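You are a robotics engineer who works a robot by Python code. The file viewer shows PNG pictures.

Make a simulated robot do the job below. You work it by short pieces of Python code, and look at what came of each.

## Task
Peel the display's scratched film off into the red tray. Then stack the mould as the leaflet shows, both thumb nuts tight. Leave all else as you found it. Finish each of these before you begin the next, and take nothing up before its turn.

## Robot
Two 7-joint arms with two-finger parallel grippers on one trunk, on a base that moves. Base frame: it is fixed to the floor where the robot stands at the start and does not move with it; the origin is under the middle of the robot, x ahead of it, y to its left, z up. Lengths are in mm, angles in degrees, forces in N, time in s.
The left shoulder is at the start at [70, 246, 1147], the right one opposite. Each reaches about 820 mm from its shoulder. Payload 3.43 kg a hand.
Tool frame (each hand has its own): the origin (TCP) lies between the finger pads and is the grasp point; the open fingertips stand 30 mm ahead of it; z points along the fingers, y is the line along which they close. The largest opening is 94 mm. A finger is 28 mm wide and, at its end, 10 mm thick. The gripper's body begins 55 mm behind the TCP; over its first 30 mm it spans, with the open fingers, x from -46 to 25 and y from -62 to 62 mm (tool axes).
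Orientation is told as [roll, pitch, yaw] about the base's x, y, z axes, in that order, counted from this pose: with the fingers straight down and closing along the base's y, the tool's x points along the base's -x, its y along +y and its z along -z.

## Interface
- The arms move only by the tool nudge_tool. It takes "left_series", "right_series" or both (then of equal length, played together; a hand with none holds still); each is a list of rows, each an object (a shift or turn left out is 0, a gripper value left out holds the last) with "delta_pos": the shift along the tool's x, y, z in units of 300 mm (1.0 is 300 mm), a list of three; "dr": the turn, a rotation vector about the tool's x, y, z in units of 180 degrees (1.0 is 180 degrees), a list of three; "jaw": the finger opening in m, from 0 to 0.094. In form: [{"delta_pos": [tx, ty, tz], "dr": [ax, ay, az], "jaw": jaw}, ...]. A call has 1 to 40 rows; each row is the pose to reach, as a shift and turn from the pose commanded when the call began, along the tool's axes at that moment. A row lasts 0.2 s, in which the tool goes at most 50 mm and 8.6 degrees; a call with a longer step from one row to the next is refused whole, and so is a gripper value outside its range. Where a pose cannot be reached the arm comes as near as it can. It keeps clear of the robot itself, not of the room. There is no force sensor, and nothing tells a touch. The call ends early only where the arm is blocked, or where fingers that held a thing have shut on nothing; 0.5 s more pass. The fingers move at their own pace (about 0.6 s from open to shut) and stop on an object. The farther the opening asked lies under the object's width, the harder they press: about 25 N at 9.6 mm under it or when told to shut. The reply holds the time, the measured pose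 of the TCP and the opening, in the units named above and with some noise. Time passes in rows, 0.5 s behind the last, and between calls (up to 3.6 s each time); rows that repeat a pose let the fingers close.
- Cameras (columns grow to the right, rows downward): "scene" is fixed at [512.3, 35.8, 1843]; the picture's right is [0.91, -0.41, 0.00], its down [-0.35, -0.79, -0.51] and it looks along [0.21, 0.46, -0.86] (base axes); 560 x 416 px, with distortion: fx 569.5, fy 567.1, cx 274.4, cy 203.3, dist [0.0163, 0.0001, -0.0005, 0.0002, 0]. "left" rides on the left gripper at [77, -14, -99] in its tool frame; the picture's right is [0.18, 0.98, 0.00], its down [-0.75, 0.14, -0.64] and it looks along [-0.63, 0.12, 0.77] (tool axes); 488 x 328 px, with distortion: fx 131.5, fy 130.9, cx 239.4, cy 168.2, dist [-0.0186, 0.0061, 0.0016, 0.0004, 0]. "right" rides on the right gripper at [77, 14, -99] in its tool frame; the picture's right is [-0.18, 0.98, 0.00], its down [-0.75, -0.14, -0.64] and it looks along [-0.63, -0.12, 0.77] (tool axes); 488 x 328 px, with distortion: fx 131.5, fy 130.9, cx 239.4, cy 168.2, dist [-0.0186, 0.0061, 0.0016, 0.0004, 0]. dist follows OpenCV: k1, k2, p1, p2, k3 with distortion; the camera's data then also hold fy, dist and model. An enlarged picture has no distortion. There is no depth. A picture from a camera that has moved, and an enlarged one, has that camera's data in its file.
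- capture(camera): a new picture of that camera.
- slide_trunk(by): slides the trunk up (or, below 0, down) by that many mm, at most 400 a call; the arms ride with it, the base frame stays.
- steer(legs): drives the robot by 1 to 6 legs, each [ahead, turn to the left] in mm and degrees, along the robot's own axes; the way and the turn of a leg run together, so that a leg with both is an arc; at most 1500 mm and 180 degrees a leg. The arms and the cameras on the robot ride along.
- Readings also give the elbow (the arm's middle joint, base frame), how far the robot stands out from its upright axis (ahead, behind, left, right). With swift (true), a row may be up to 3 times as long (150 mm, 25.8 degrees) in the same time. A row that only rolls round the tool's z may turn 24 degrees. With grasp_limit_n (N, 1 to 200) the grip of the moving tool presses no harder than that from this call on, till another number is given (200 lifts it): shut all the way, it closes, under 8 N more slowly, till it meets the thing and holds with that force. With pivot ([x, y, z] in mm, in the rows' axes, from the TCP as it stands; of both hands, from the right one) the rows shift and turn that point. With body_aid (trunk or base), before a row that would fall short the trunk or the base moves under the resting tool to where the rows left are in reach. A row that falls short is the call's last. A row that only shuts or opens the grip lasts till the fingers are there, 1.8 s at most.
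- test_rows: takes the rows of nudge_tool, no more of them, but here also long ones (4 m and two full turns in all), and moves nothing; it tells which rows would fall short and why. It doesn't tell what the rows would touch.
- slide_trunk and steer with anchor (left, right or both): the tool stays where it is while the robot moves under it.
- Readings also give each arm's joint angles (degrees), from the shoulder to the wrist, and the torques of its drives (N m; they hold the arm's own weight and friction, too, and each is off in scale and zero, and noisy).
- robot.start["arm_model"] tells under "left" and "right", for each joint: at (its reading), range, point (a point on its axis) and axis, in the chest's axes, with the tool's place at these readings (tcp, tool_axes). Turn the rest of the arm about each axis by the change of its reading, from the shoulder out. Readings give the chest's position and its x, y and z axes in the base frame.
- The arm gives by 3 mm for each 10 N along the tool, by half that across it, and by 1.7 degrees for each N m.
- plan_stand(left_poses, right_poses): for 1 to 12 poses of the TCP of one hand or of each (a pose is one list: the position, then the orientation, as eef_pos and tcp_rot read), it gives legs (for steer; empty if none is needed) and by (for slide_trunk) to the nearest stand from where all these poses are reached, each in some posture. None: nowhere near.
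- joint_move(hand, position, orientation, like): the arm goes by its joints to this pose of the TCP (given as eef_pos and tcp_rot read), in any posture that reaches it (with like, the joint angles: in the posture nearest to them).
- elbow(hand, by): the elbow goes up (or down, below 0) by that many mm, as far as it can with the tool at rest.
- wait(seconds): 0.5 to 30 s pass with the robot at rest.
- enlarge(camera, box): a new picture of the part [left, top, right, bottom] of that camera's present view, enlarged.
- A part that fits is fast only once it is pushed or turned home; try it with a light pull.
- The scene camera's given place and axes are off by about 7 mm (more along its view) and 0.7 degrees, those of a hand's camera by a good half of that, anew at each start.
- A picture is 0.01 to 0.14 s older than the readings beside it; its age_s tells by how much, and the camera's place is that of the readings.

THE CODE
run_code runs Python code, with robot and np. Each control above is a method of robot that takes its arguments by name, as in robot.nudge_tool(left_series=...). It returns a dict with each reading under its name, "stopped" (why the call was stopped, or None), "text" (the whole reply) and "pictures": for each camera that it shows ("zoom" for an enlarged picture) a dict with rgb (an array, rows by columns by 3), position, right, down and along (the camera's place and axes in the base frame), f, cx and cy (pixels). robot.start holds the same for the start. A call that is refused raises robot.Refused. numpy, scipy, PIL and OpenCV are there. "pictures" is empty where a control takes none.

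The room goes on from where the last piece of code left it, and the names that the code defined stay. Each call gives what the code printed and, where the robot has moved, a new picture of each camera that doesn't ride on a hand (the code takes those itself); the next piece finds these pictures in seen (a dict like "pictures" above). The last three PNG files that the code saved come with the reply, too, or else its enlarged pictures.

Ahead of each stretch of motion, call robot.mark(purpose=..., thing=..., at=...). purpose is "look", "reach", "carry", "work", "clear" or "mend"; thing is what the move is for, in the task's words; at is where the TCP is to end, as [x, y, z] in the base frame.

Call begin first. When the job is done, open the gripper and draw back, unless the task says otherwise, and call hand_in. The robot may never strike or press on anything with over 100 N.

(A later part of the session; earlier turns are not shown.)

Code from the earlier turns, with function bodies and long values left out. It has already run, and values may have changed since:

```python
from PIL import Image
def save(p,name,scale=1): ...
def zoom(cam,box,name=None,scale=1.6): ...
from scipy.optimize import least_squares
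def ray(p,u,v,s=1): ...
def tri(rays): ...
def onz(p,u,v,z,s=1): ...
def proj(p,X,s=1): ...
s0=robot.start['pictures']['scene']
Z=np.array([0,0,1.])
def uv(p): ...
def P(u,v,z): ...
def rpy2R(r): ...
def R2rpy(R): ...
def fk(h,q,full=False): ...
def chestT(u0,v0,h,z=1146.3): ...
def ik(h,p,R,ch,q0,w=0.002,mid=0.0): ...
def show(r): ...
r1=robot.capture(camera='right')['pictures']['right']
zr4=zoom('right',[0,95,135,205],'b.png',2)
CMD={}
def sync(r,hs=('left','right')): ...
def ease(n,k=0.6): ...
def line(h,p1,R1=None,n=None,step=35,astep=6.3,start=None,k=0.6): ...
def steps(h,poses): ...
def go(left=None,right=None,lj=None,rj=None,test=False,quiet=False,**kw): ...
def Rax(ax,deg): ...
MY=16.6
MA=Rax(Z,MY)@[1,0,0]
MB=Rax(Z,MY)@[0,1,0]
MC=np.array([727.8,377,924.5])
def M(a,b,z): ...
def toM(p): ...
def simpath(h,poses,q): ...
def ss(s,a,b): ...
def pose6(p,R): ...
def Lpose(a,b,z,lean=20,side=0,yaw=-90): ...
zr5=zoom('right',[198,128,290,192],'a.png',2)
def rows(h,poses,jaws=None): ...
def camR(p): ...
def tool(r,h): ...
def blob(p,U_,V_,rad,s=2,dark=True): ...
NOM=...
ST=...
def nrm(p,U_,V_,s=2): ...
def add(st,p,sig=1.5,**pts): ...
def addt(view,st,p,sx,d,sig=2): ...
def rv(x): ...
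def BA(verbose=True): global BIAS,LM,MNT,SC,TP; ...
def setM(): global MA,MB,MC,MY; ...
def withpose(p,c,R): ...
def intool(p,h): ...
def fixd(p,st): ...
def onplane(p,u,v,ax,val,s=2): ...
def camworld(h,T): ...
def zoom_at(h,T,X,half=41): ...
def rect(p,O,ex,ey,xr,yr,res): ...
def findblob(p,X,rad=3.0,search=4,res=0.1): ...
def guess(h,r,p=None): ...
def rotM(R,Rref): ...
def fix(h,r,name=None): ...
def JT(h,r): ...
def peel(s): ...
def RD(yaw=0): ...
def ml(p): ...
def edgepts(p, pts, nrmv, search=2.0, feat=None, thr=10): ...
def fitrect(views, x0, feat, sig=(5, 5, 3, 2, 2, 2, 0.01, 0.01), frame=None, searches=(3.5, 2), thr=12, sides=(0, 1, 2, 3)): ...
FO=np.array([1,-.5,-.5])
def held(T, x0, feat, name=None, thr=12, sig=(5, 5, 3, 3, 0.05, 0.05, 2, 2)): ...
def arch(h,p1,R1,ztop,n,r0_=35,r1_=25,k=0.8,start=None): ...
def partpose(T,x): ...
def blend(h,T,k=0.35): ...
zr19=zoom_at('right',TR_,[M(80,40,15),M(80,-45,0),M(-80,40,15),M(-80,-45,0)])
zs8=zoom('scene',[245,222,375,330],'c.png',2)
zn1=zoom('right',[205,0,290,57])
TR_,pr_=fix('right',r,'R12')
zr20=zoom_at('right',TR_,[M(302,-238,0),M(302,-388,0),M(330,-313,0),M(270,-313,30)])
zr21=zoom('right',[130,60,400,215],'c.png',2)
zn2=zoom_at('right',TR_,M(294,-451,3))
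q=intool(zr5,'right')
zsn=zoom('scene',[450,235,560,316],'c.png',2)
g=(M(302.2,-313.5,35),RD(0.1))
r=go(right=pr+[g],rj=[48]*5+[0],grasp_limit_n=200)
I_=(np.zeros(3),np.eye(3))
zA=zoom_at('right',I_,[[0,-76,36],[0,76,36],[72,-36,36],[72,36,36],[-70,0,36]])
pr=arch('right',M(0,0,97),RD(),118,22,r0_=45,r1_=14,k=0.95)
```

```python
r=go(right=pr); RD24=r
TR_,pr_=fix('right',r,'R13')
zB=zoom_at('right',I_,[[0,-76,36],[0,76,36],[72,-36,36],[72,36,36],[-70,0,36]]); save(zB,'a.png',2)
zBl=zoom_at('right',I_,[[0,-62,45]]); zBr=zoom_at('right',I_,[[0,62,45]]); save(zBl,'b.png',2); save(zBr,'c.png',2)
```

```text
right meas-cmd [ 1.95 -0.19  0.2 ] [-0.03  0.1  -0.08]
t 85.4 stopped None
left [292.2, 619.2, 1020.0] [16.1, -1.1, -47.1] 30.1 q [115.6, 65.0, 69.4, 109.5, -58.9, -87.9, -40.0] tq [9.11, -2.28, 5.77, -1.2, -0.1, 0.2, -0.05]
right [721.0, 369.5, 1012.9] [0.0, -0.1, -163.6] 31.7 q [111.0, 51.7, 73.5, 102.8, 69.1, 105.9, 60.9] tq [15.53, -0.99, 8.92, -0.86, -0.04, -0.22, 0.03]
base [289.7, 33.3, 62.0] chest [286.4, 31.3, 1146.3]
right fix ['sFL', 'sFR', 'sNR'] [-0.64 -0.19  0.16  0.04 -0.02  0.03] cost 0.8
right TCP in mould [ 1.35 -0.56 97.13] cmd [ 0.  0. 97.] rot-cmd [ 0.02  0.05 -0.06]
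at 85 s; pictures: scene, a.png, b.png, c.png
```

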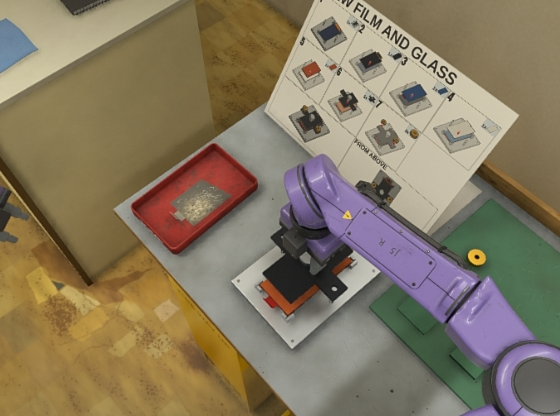

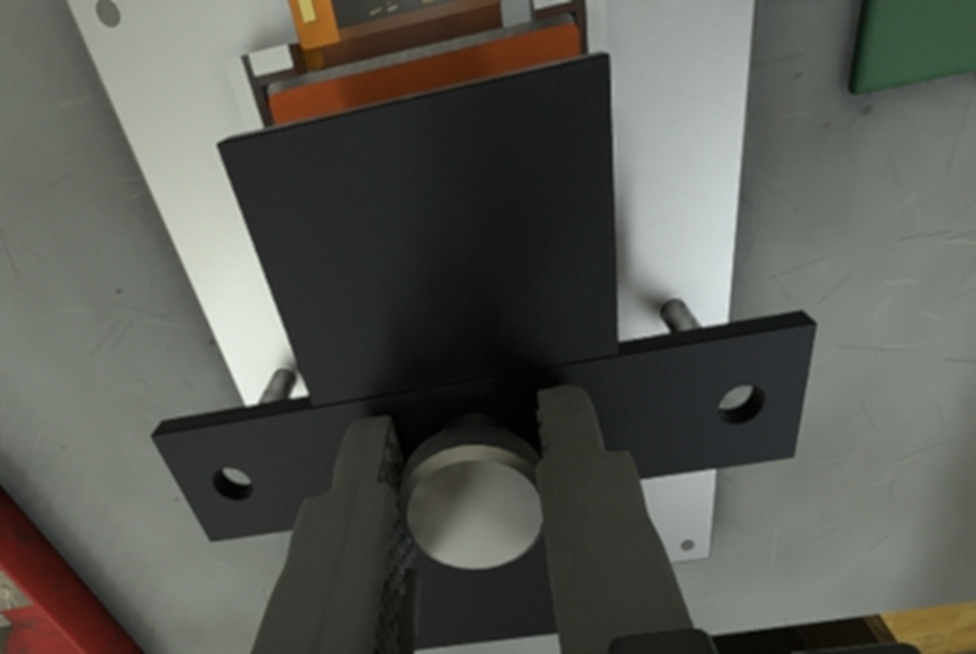

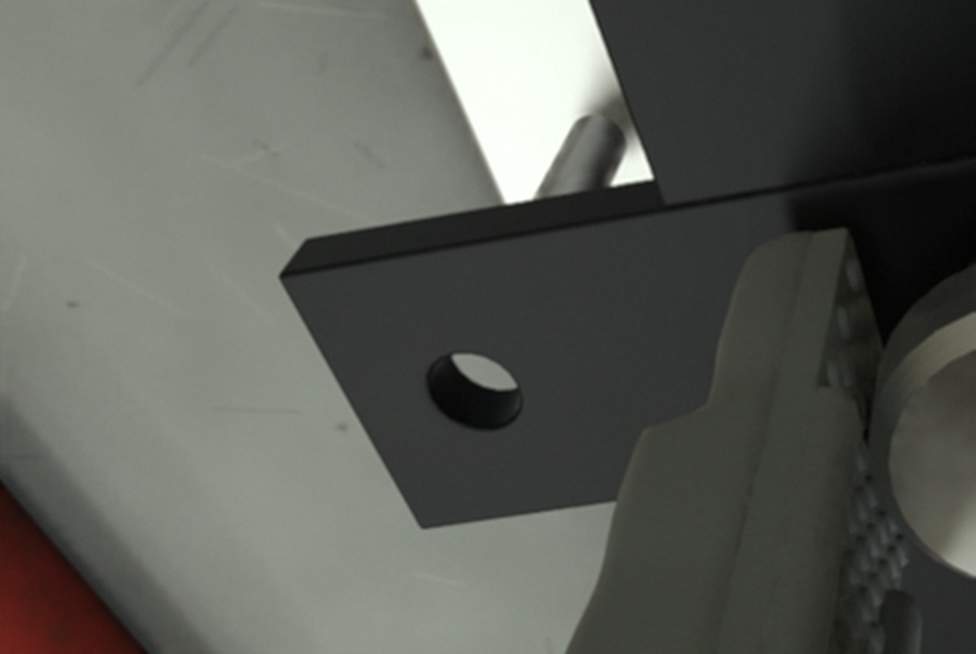

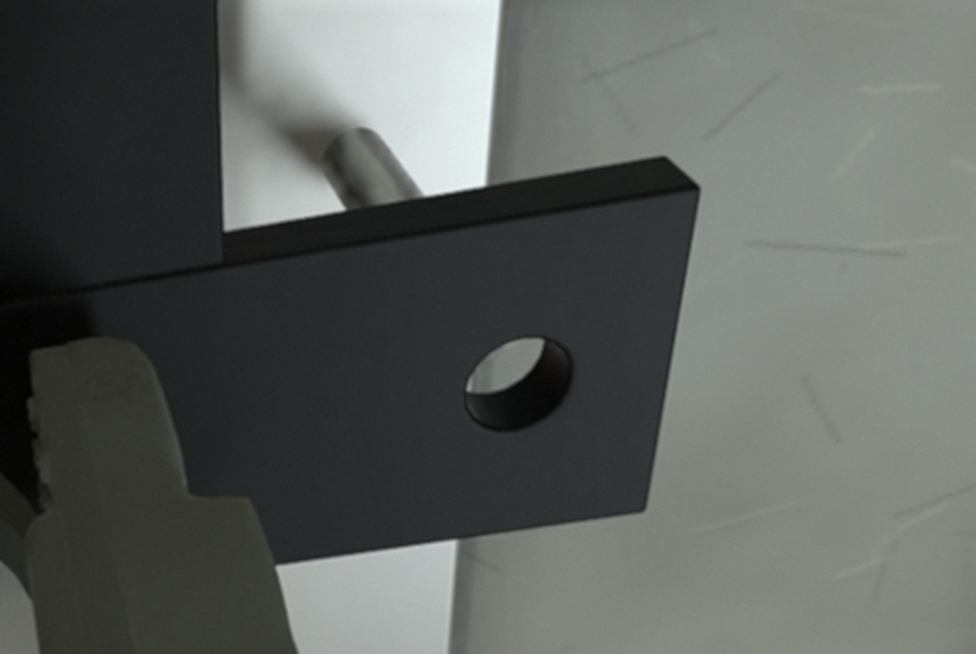

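```python
def fitcircle(p,c,R,rad,feat=None,search=1.2,ang=None,thr=8,free=True):
    for it in range(2):
        t=np.radians(np.arange(0,360,8) if ang is None else ang); nv=np.stack([np.cos(t),np.sin(t),0*t],1)@R.T
        E=edgepts(p,c+rad*nv,nv,search,feat,thr); E=E[~np.isnan(E[:,0])]; L=((E-c)@R)[:,:2]
        s=least_squares(lambda x:np.r_[(np.linalg.norm(L-x[:2],axis=1)-x[2])*8,(x[2]-rad)*(0.1 if free else 100)],[0,0,rad],loss='cauchy')
        c=c+R[:,:2]@s.x[:2]; rad=s.x[2]
    return c,rad,len(E),np.median(abs(s.fun))/8
FM=np.array([MA,MB,Z]).T
for zt_ in (35.5,36.5):
    a=onplane(intool(zBl,'right'),474.5,389.5,2,zt_); b=onplane(intool(zBr,'right'),518,384,2,zt_)
    print(a,b,np.linalg.norm(a-b),toM(TR_[0]+TR_[1]@a),toM(TR_[0]+TR_[1]@b))
ql=withpose(zBl,*camworld('right',TR_)); qr=withpose(zBr,*camworld('right',TR_))
print(toM(onz(ql,597,139,MC[2],2)),toM(onz(qr,353,157,MC[2],2)))
print(onplane(intool(zBr,'right'),700,190,2,36),onplane(intool(zBr,'right'),666,156,2,44),onplane(intool(zBr,'right'),666,156,2,46))
zz=zoom('scene',[290,255,383,324],'a.png',2)
q=fixd(zz,'S'); print(proj(q,[M(0,-61.7,61),M(0,-61.7,0)],2))
from PIL import ImageDraw
def overlay(p,curves,name,s=2):
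    im=Image.fromarray(p['rgb']).resize((p['rgb'].shape[1]*s,p['rgb'].shape[0]*s),Image.LANCZOS); d=ImageDraw.Draw(im)
    for c in curves: d.line([tuple(x) for x in proj(p,np.array(c),s)],fill=(255,0,255),width=1)
    im.save(name)
def circ(a,b,z,rad): return [M(a+rad*np.cos(t),b+rad*np.sin(t),z) for t in np.linspace(0,2*np.pi,50)]
overlay(ql,[circ(0,61.8,z,4) for z in (0,15,40)],'b.png'); overlay(qr,[circ(0,-61.8,z,4) for z in (0,15,40)],'c.png')
for n,sgn in (('L',1),('R',-1)):
    c,rad,k,e=fitcircle(fixd(zs8,'S'),M(0,61.7*sgn,40.3),FM,3,search=0.8); print(n,toM(c),rad,k,e)
```

```text
[ -0.71 -61.69  35.5 ] [-0.68 61.93 35.5 ] 123.6121653956118 [ 0.67 61.14 61.66] [  0.58 -62.47  61.61]
[ -1.3  -62.24  36.5 ] [-1.27 62.29 36.5 ] 124.5390104380521 [ 0.08 61.7  60.66] [ -0.01 -62.84  60.61]
[ 0.37 62.02  0.  ] [  0.25 -61.83   0.  ]
[15.46 75.94 36.  ] [15.55 76.15 44.  ] [14.67 77.04 46.  ]
[[529.32 393.91]
 [491.78 554.59]]
L [ 0.31 62.28 40.3 ] 2.994165652231559 33 0.03486694410358915
R [  0.15 -61.85  40.3 ] 2.9610165841522105 43 0.032978645422993225
at 85 s; pictures: a.png, b.png, c.png
```

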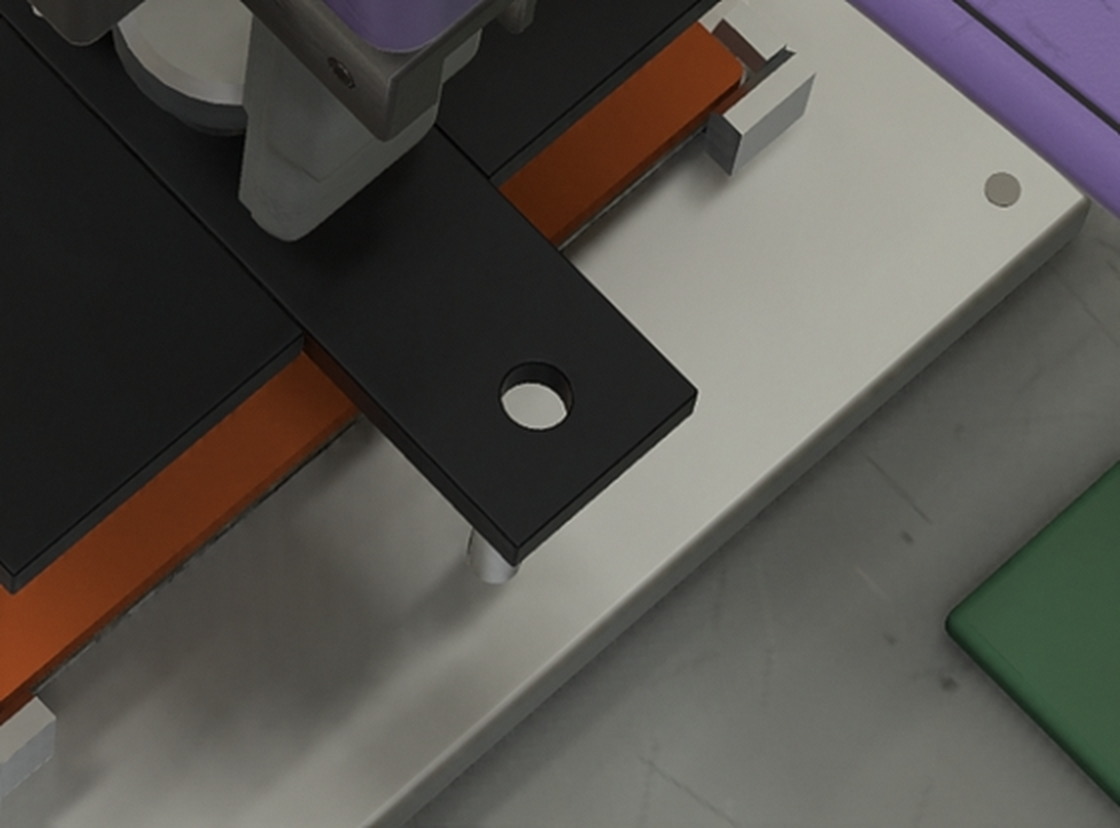

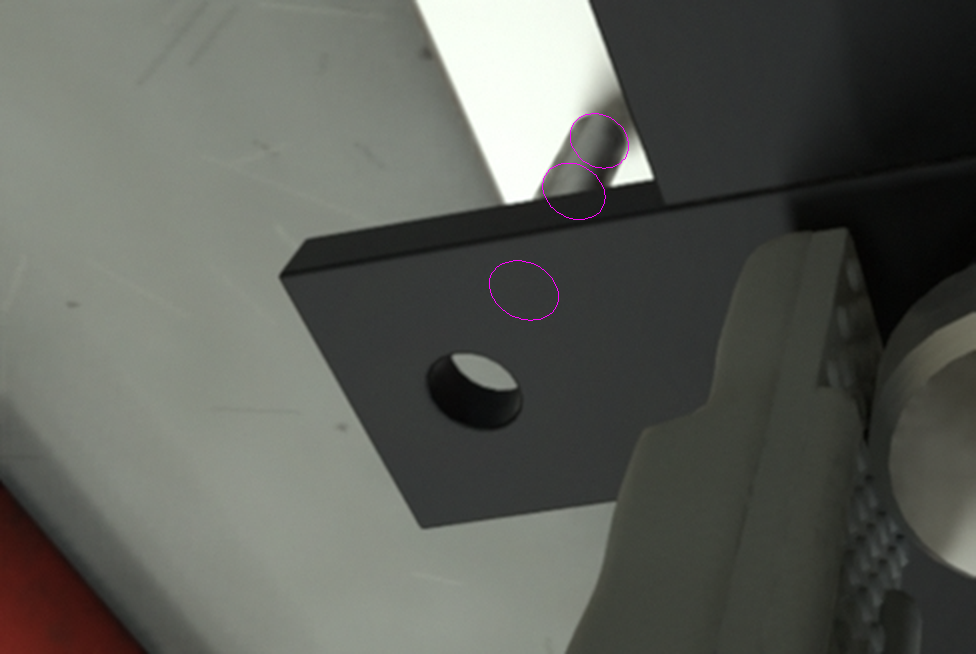

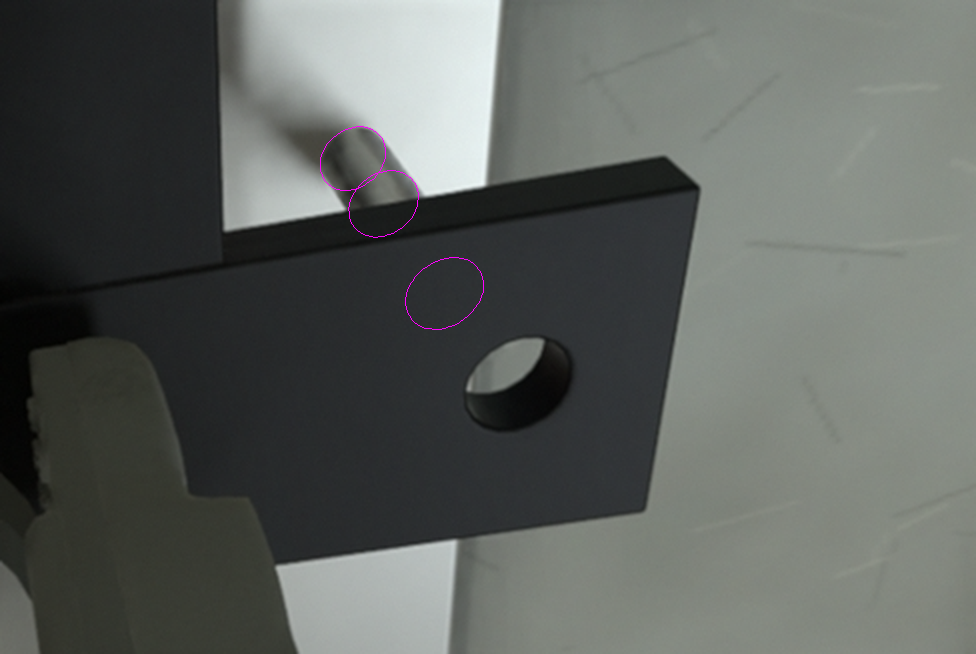

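```python
blend('right',TR_,0.6)
r=go(right=[(M(0.96,0.08,z),RD(0.0)) for z in (93,88.5,85.5,83,81,79)]); RD25=r
TR_,pr_=fix('right',r)
if toM(TR_[0])[2]<80.6:
    zC=zoom_at('right',I_,[[0,-76,36],[0,76,36],[72,-36,36],[72,36,36],[-70,0,36]])
save(zoom_at('right',I_,[[0,-62,45]]),'b.png',2); save(zoom_at('right',I_,[[0,62,45]]),'c.png',2); zz=zoom('scene',[290,255,383,324],'a.png',2)
```

```text
right meas-cmd [-1.14  0.36 -0.  ] [-0.1  -0.03  0.02]
t 86.9 stopped None
left [292.1, 619.3, 1019.9] [16.1, -1.1, -47.1] 30.1 q [115.6, 65.0, 69.4, 109.5, -58.9, -87.9, -40.0] tq [9.08, -2.7, 5.77, -1.41, -0.1, 0.23, -0.05]
right [718.8, 370.4, 994.7] [0.1, 0.0, -163.5] 31.7 q [109.1, 51.8, 73.1, 103.3, 68.6, 103.6, 62.5] tq [15.55, -0.92, 8.78, -0.77, -0.04, -0.16, -0.03]
base [289.7, 33.3, 62.0] chest [286.3, 31.4, 1146.3]
right fix ['sFL', 'sFR', 'sNR'] [-0.62 -0.31  0.45  0.04 -0.02  0.01] cost 0.9
right TCP in mould [ 0.19  0.2  79.24] cmd [ 0.96  0.08 79.  ] rot-cmd [-0.02  0.01 -0.06]
at 87 s; pictures: scene, b.png, c.png, a.png
```

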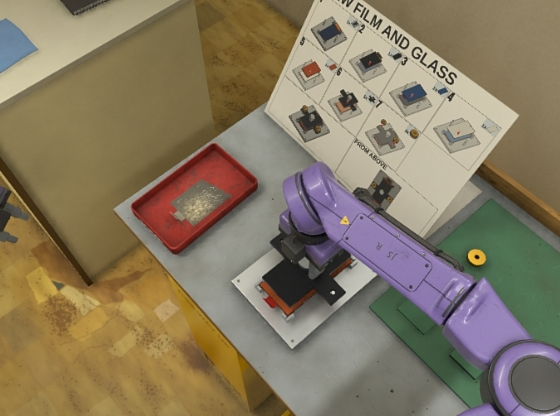

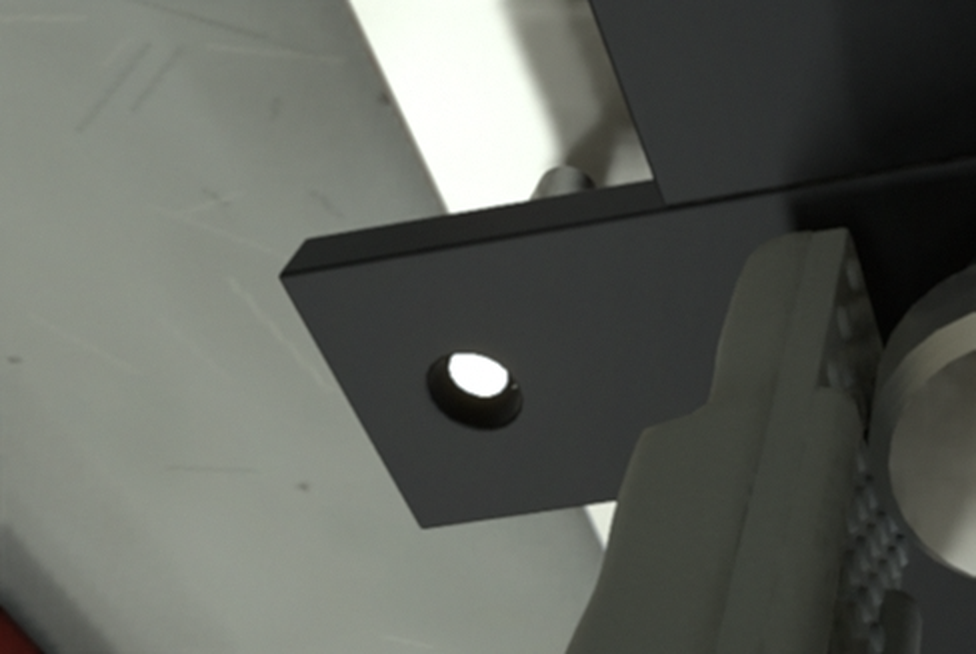

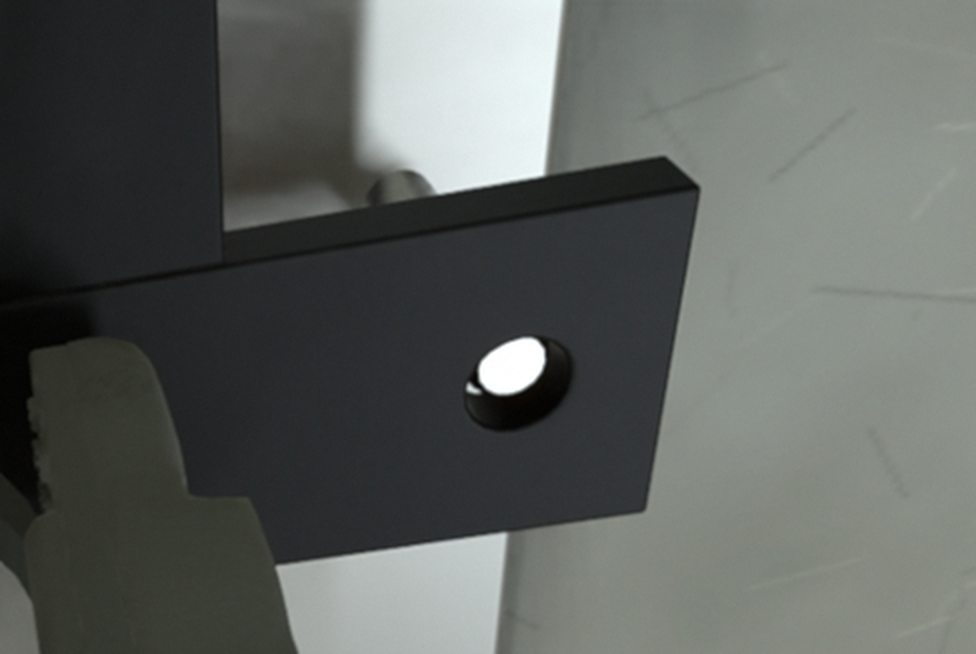

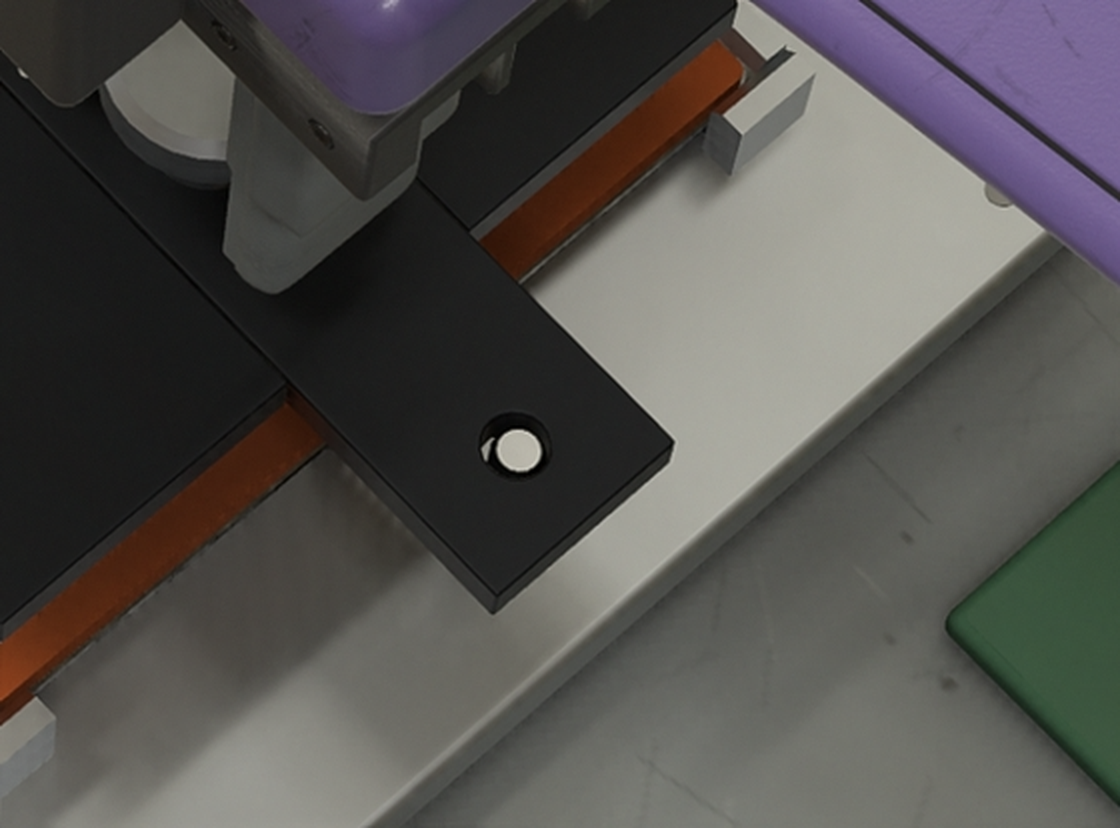

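```python
blend('right',TR_,0.5)
pr=[(M(0.96,0.08,z),RD()) for z in (75.5,71,67,64,62.3,61.4,61.4)]
r=go(right=pr,rj=[None]*6+[52]); RD26=r
TR_,pr_=fix('right',r,'R14')
zDl=zoom_at('right',I_,[[0,-62,35]]); zDr=zoom_at('right',I_,[[0,62,35]])
overlay(withpose(zDl,*camworld('right',TR_)),[circ(0,62,25.7,5),circ(0,62,40.3,3)],'b.png'); overlay(withpose(zDr,*camworld('right',TR_)),[circ(0,-62,25.7,5),circ(0,-62,40.3,3)],'c.png')
zz=zoom('scene',[245,245,365,335],'a.png',2)
```

```text
right meas-cmd [-0.94  2.06  0.3 ] [-0.12  0.07 -0.08]
t 88.5 stopped None
left [291.7, 619.1, 1020.0] [16.2, -1.1, -47.1] 30.1 q [115.6, 65.0, 69.4, 109.5, -58.9, -87.9, -40.0] tq [8.79, -2.28, 6.04, -1.2, -0.07, 0.23, -0.04]
right [719.0, 372.1, 977.4] [0.1, -0.1, -163.6] 52.6 q [107.1, 51.7, 72.6, 103.2, 68.2, 101.2, 63.6] tq [15.29, -1.41, 8.04, -0.78, -0.06, -0.09, -0.01]
base [289.7, 33.3, 62.0] chest [285.8, 31.1, 1146.3]
right fix ['sFL', 'sFR'] [-0.16 -0.11  0.28  0.   -0.   -0.03] cost 0.2
right TCP in mould [ 0.89  1.24 61.71] cmd [ 0.96  0.08 61.4 ] rot-cmd [-0.13  0.04 -0.1 ]
at 89 s; pictures: scene, b.png, c.png, a.png
```

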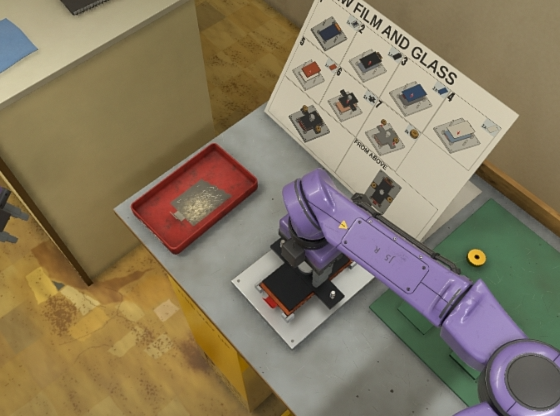

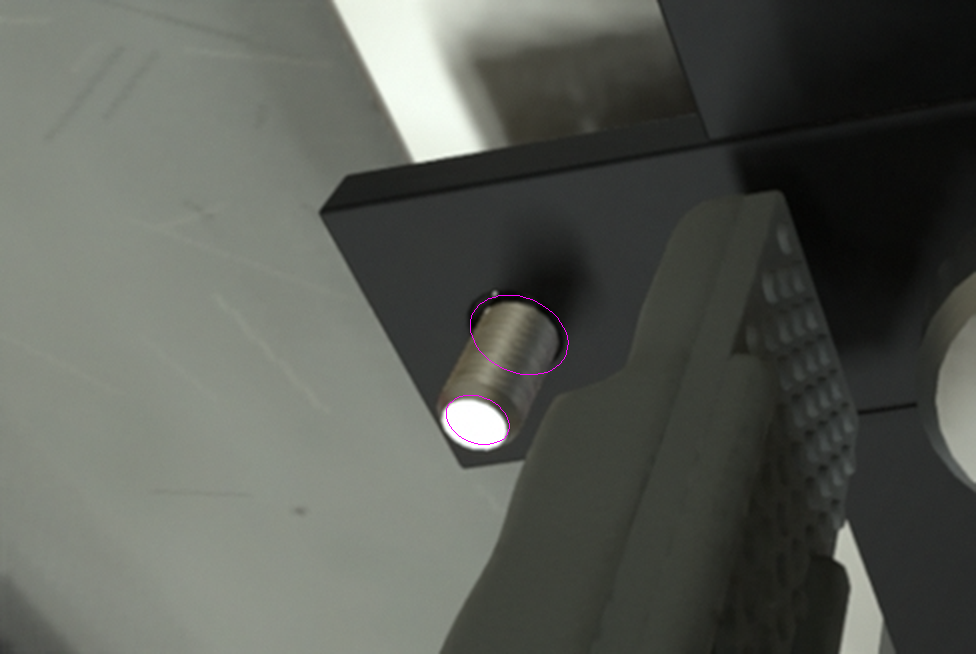

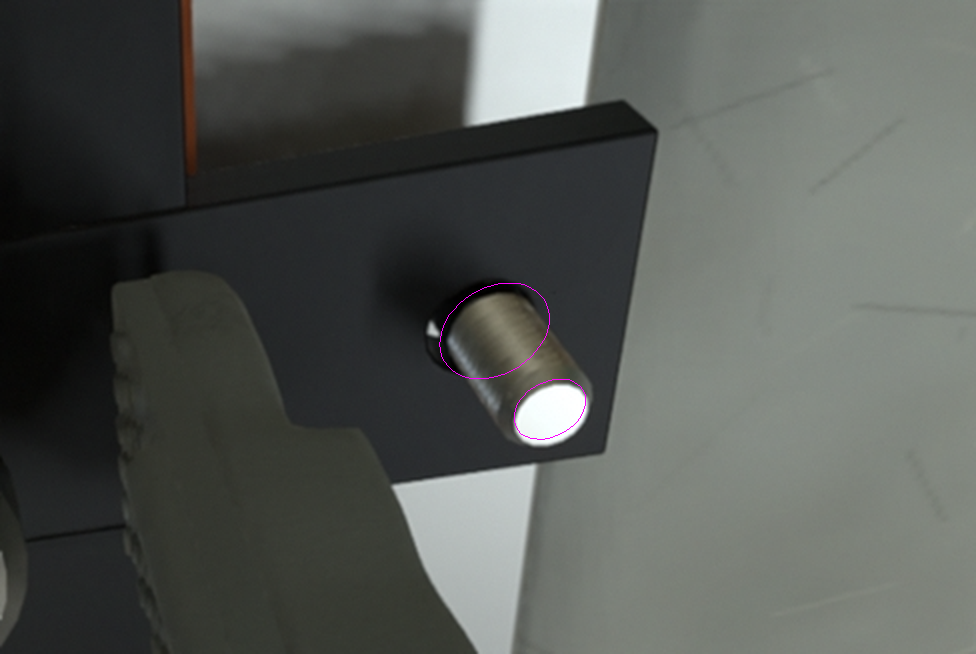

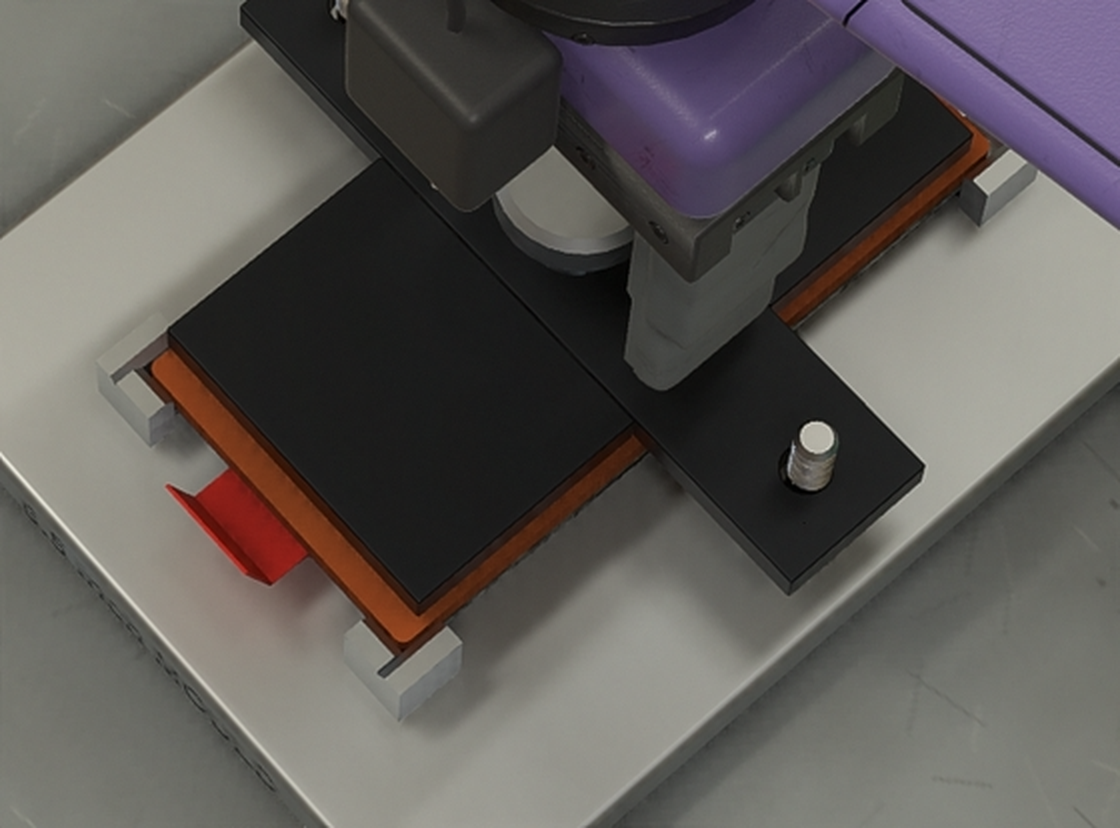

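```python
sc0=withpose(s0,*SC); p12=fixd(ST['R12'][2],'R12')
print(toM(onz(sc0,415,249,MC[2]-12)),toM(onz(sc0,481,193,MC[2]-12)),toM(onz(p12,160,210,MC[2]-12,2)),toM(onz(p12,305,383,MC[2]-12,2)))
print(toM(tri([ray(sc0,519,115),ray(fixd(r1,'R1'),139,545,2)])[0]))
FY=np.array([1,0,-1.])
c,rad,k,e=fitcircle(fixd(zsn,'S'),M(247.3,-171.3,7.2),FM,16,FY,search=2); print(toM(c),rad,k,e)
c,rad,k,e=fitcircle(fixd(zn1,'R11'),M(247.3,-171.3,7.2),FM,16,FY,search=2); print(toM(c),rad,k,e)
c,rad,k,e=fitcircle(fixd(zn2,'R12'),M(296.1,-453.3,7.2),FM,16,FY,search=2); print(toM(c),rad,k,e)
overlay(fixd(zn2,'R12'),[circ(*toM(c)[:2],z,rad) for z in (7.2,-4.8,-8.8)],'a.png')
blend('right',TR_,0.35)
def withyaw(path,y0,y1,k=0.3,upto=1.0):
    n=len(path); m=int(round(n*upto)); S=list(ease(m,k))+[1]*(n-m)
    return [(p,RD(y0+(y1-y0)*s)) for (p,_),s in zip(path,S)]
pr=withyaw(arch('right',M(247.3,-171.3,50),RD(),105,22,r0_=15,r1_=35,k=0.85),0,165,0.2)
print(steps('right',pr)); print(np.array([np.r_[toM(p),toM(p+R@NOM['right'][0])] for p,R in pr[1::2]]))
go(right=pr+[(M(247.3,-171.3,25),RD(165)),(M(247,-171,100),RD(170)),(M(0,62,100),RD(225)),(M(0,62,75),RD(225))]+[(M(0,62,70),RD(y)) for y in (150,80,10,-50,-85)],test=True)
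```

```text
[187.45 -86.8  -12.  ] [370.78 -89.18 -12.  ] [373.3  -91.49 -12.  ] [183.31 -80.14 -12.  ]
[332.99 -87.87 250.52]
[ 247.47 -171.41    7.2 ] 15.133658823626552 45 0.06855670798400304
[ 246.99 -171.67    7.2 ] 15.173821724054353 29 0.07216776563387839
[ 295.57 -453.78    7.2 ] 15.113827847572473 45 0.04421525479415056
(np.float64(24.160360946707097), np.float64(8.24380165289258))
[[   0.94    0.49   74.01   79.19    3.56  173.01]
 [   5.35   -2.59   97.16   80.49   19.46  196.16]
 [  33.65  -22.33  104.1   100.43   18.6   203.1 ]
 [  68.57  -46.68  105.    121.59   10.97  204.  ]
 [ 107.03  -73.49  105.    141.69   -3.26  204.  ]
 [ 146.67 -101.13  105.    159.97  -23.95  204.  ]
 [ 185.13 -127.95  105.    176.18  -50.15  204.  ]
 [ 220.04 -152.29  104.3   190.13  -79.92  203.3 ]
 [ 244.21 -169.14   87.32  196.42 -107.1   186.32]
 [ 247.3  -171.3    62.5   185.83 -122.77  161.5 ]
 [ 247.3  -171.3    50.    176.62 -137.56  149.  ]]
every row is in reach
at 89 s; pictures: scene, a.png
```

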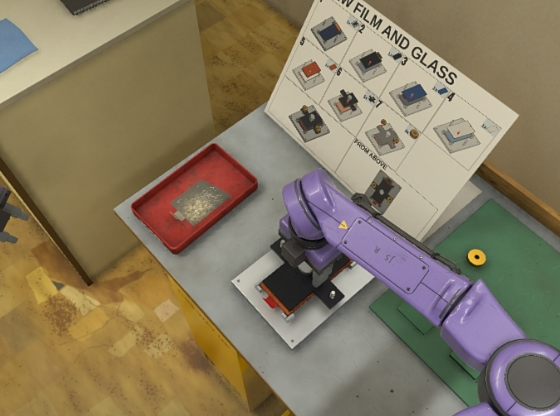

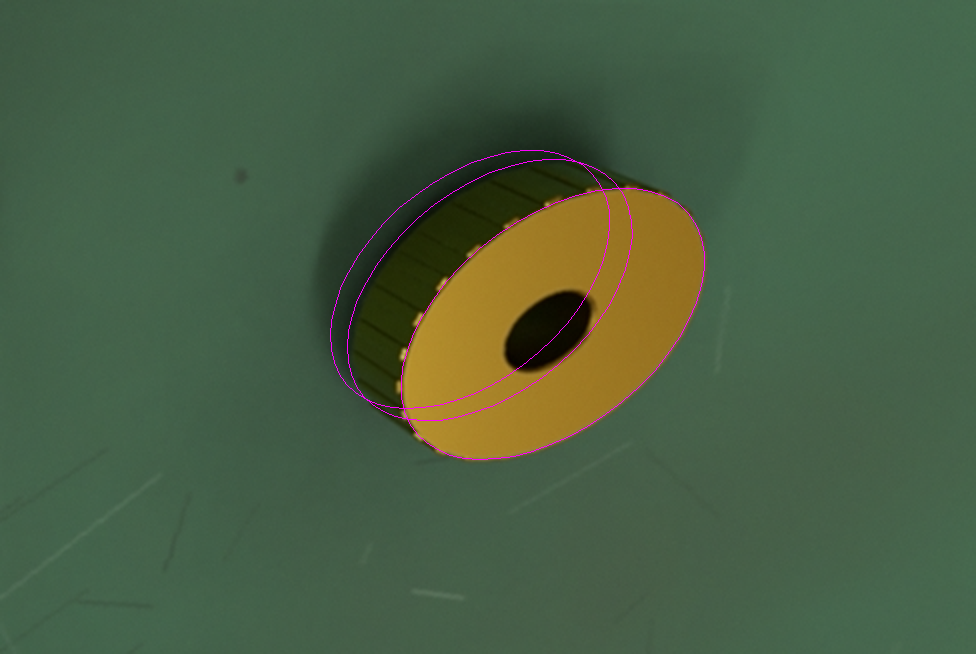

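```python
g=(M(247.3,-171.5,24),RD(168))
robot.mark(purpose='reach',thing='the first thumb nut',at=ml(g[0]))
pr=withyaw(arch('right',g[0],RD(),105,23,r0_=15,r1_=35,k=0.88),0,168,0.15,0.96); print(steps('right',pr))
r=go(right=pr,rj=[None]*6+[46]*17); RD27=r
TR_,pr_=fix('right',r); save(pr_,'a.png',2)
def nutintool(zt=17,name=None,c0=(0,0)):
    z=zoom_at('right',I_,[[c0[0],c0[1],zt]]); q=intool(z,'right')
    ang=np.r_[np.arange(-60,61,4),np.arange(120,241,4)]
    c,rad,k,e=fitcircle(q,np.array([c0[0],c0[1],zt],float),np.eye(3),15.1,FY,search=3,ang=ang)
    o=MNT['right'][0]; c2=o+(c-o)*15.12/rad
    if name: save(z,name,2)
    print('nut top in tool (at assumed z)',c,'r',round(rad,2),k,round(e,3),'by size',c2); return c,c2,z
c,c2,_=nutintool(toM(TR_[0])[2]-7.2,'b.png')
if np.hypot(*c[:2])<1.0:
    r=go(right=[g],rj=[0]); c,c2,_=nutintool(toM(TR_[0])[2]-7.2,'c.png')
```

```text
(np.float64(25.031400937407838), np.float64(8.20435762584522))
right meas-cmd [-0.74  1.82 -1.  ] [-0.09 -0.11  0.32]
t 93.5 stopped None
left [292.0, 619.0, 1020.1] [16.2, -1.1, -47.1] 30.1 q [115.6, 65.0, 69.4, 109.5, -58.9, -87.9, -40.0] tq [9.1, -2.75, 5.89, -1.04, -0.05, 0.2, -0.05]
right [1004.1, 277.2, 938.7] [-0.1, -0.1, 4.8] 46.3 q [112.6, 61.0, 51.5, 66.4, 79.7, 93.1, -150.8] tq [14.49, -4.7, 6.24, -1.3, -0.05, -0.14, 0.04]
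base [289.7, 33.3, 62.0] chest [286.1, 31.1, 1146.3]
right TCP in mould [ 247.04 -170.19   23.37] cmd [ 247.3 -171.5   24. ] rot-cmd [-0.08  0.04  0.35]
nut top in tool (at assumed z) [ 0.09 -0.53 16.17] r 15.01 62 0.039 by size [-0.46 -0.62 16.97]
right meas-cmd [-0.54  1.82 -0.6 ] [-0.1  -0.01  0.22]
t 94.6 stopped None
left [291.9, 619.0, 1020.1] [16.2, -1.1, -47.1] 30.1 q [115.6, 65.0, 69.4, 109.5, -58.9, -87.9, -40.0] tq [9.21, -2.33, 5.66, -1.27, -0.1, 0.2, -0.05]
right [1004.3, 277.2, 939.1] [-0.1, 0.0, 4.7] 28.4 q [112.6, 61.0, 51.5, 66.3, 79.7, 93.2, -150.9] tq [14.76, -5.12, 6.75, -2.71, 0.04, -0.18, -0.01]
base [289.7, 33.3, 62.0] chest [286.1, 31.1, 1146.3]
nut top in tool (at assumed z) [-0.1  -0.02 16.17] r 15.41 62 0.07 by size [ 1.38  0.22 14.01]
at 95 s; pictures: scene, a.png, b.png, c.png
```

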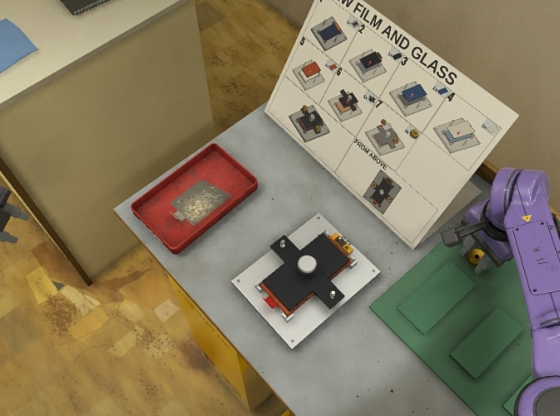

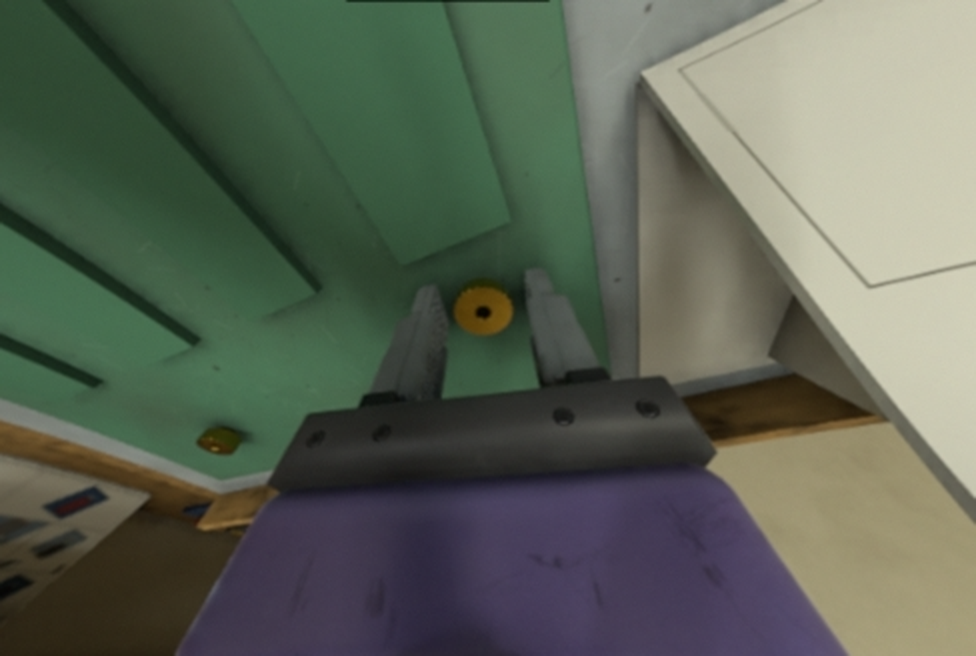

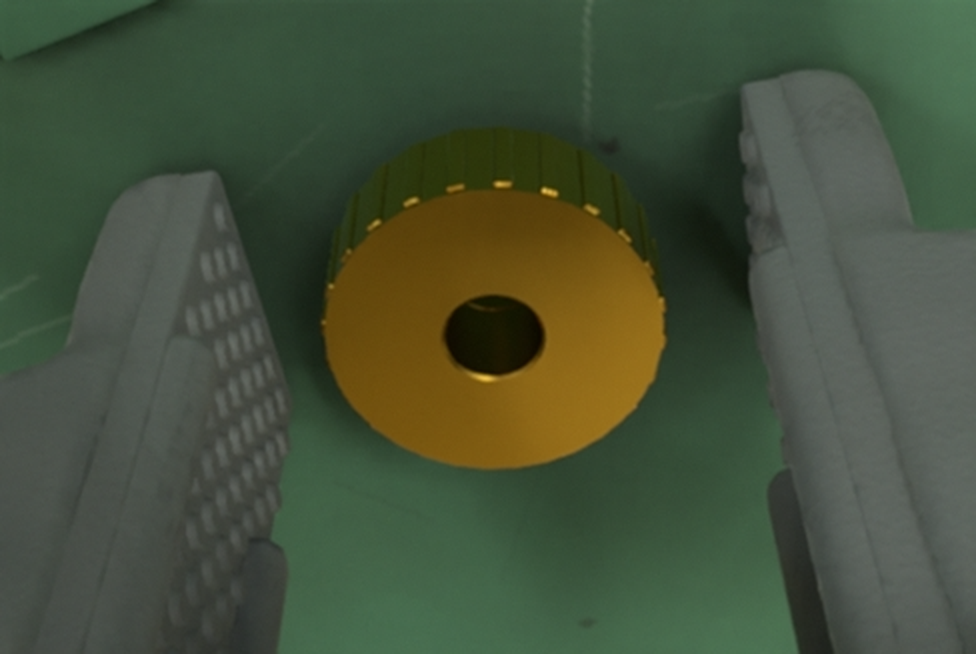

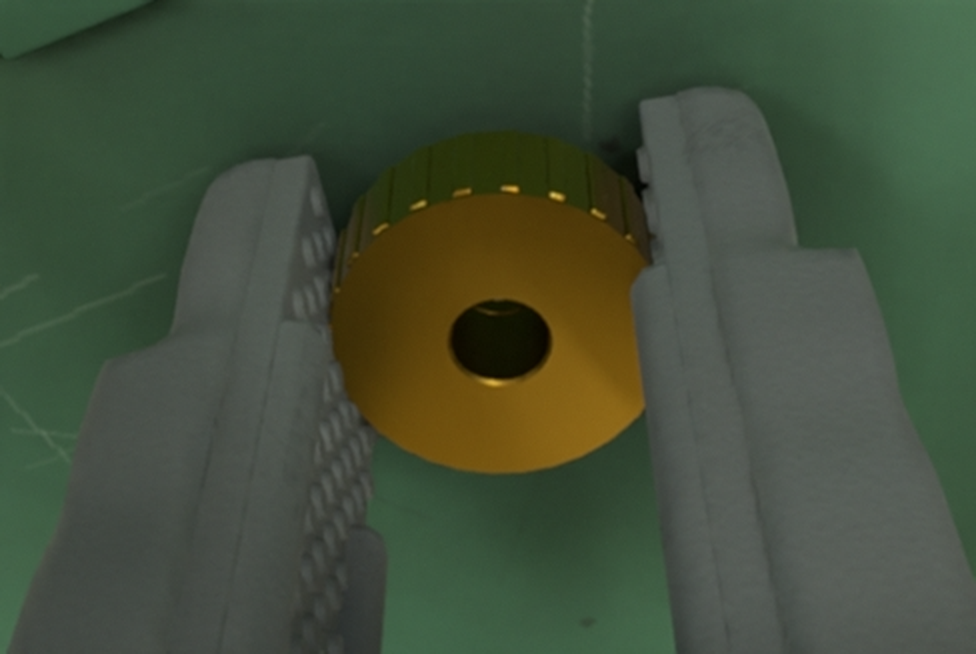

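```python
zs9=zoom('scene',[245,222,375,330])
robot.mark(purpose='carry',thing='the first thumb nut, onto the left stud',at=ml(M(0,62,72)))
pr=withyaw(arch('right',M(0,62,80),RD(),108,18,r0_=45,r1_=20,k=0.92),168,225,0.6); print(steps('right',pr))
r=go(right=pr); RD28=r
TR_,pr_=fix('right',r,'R15'); save(pr_,'a.png',2)
c,c2,z=nutintool(16.3)
overlay(withpose(z,*camworld('right',TR_)),[circ(0,62,25.7,4),circ(0,62,40.6,3)],'b.png')
print(toM(TR_[0]+TR_[1]@c))
zz=zoom('scene',[240,205,333,274],'c.png',2)
```

```text
(np.float64(33.98485952869855), np.float64(4.104938271604943))
right meas-cmd [-0.86 -0.24  0.8 ] [-0.18  0.1   0.02]
t 98.6 stopped None
left [291.8, 619.1, 1020.0] [16.2, -1.1, -47.1] 30.1 q [115.4, 65.0, 69.3, 109.5, -59.1, -87.7, -40.0] tq [9.24, -2.19, 5.94, -1.53, -0.1, 0.22, -0.02]
right [700.6, 428.9, 996.5] [0.0, 0.2, 61.5] 28.4 q [113.8, 37.4, 64.3, 90.4, 80.2, 95.7, -161.4] tq [16.46, -0.3, 7.49, -2.25, 0.03, -0.16, -0.08]
base [289.7, 33.3, 62.0] chest [286.8, 31.0, 1149.0]
right fix ['sNL', 'sFR'] [-0.48  0.22 -0.51  0.02  0.03 -0.09] cost 1.3
right TCP in mould [-1.19 61.74 80.31] cmd [ 0. 62. 80.] rot-cmd [-0.1   0.2  -0.11]
nut top in tool (at assumed z) [-0.06 -0.07 16.3 ] r 15.4 54 0.063 by size [ 1.34  0.16 14.25]
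[-1.15 61.71 64.01]
at 99 s; pictures: scene, a.png, b.png, c.png
```

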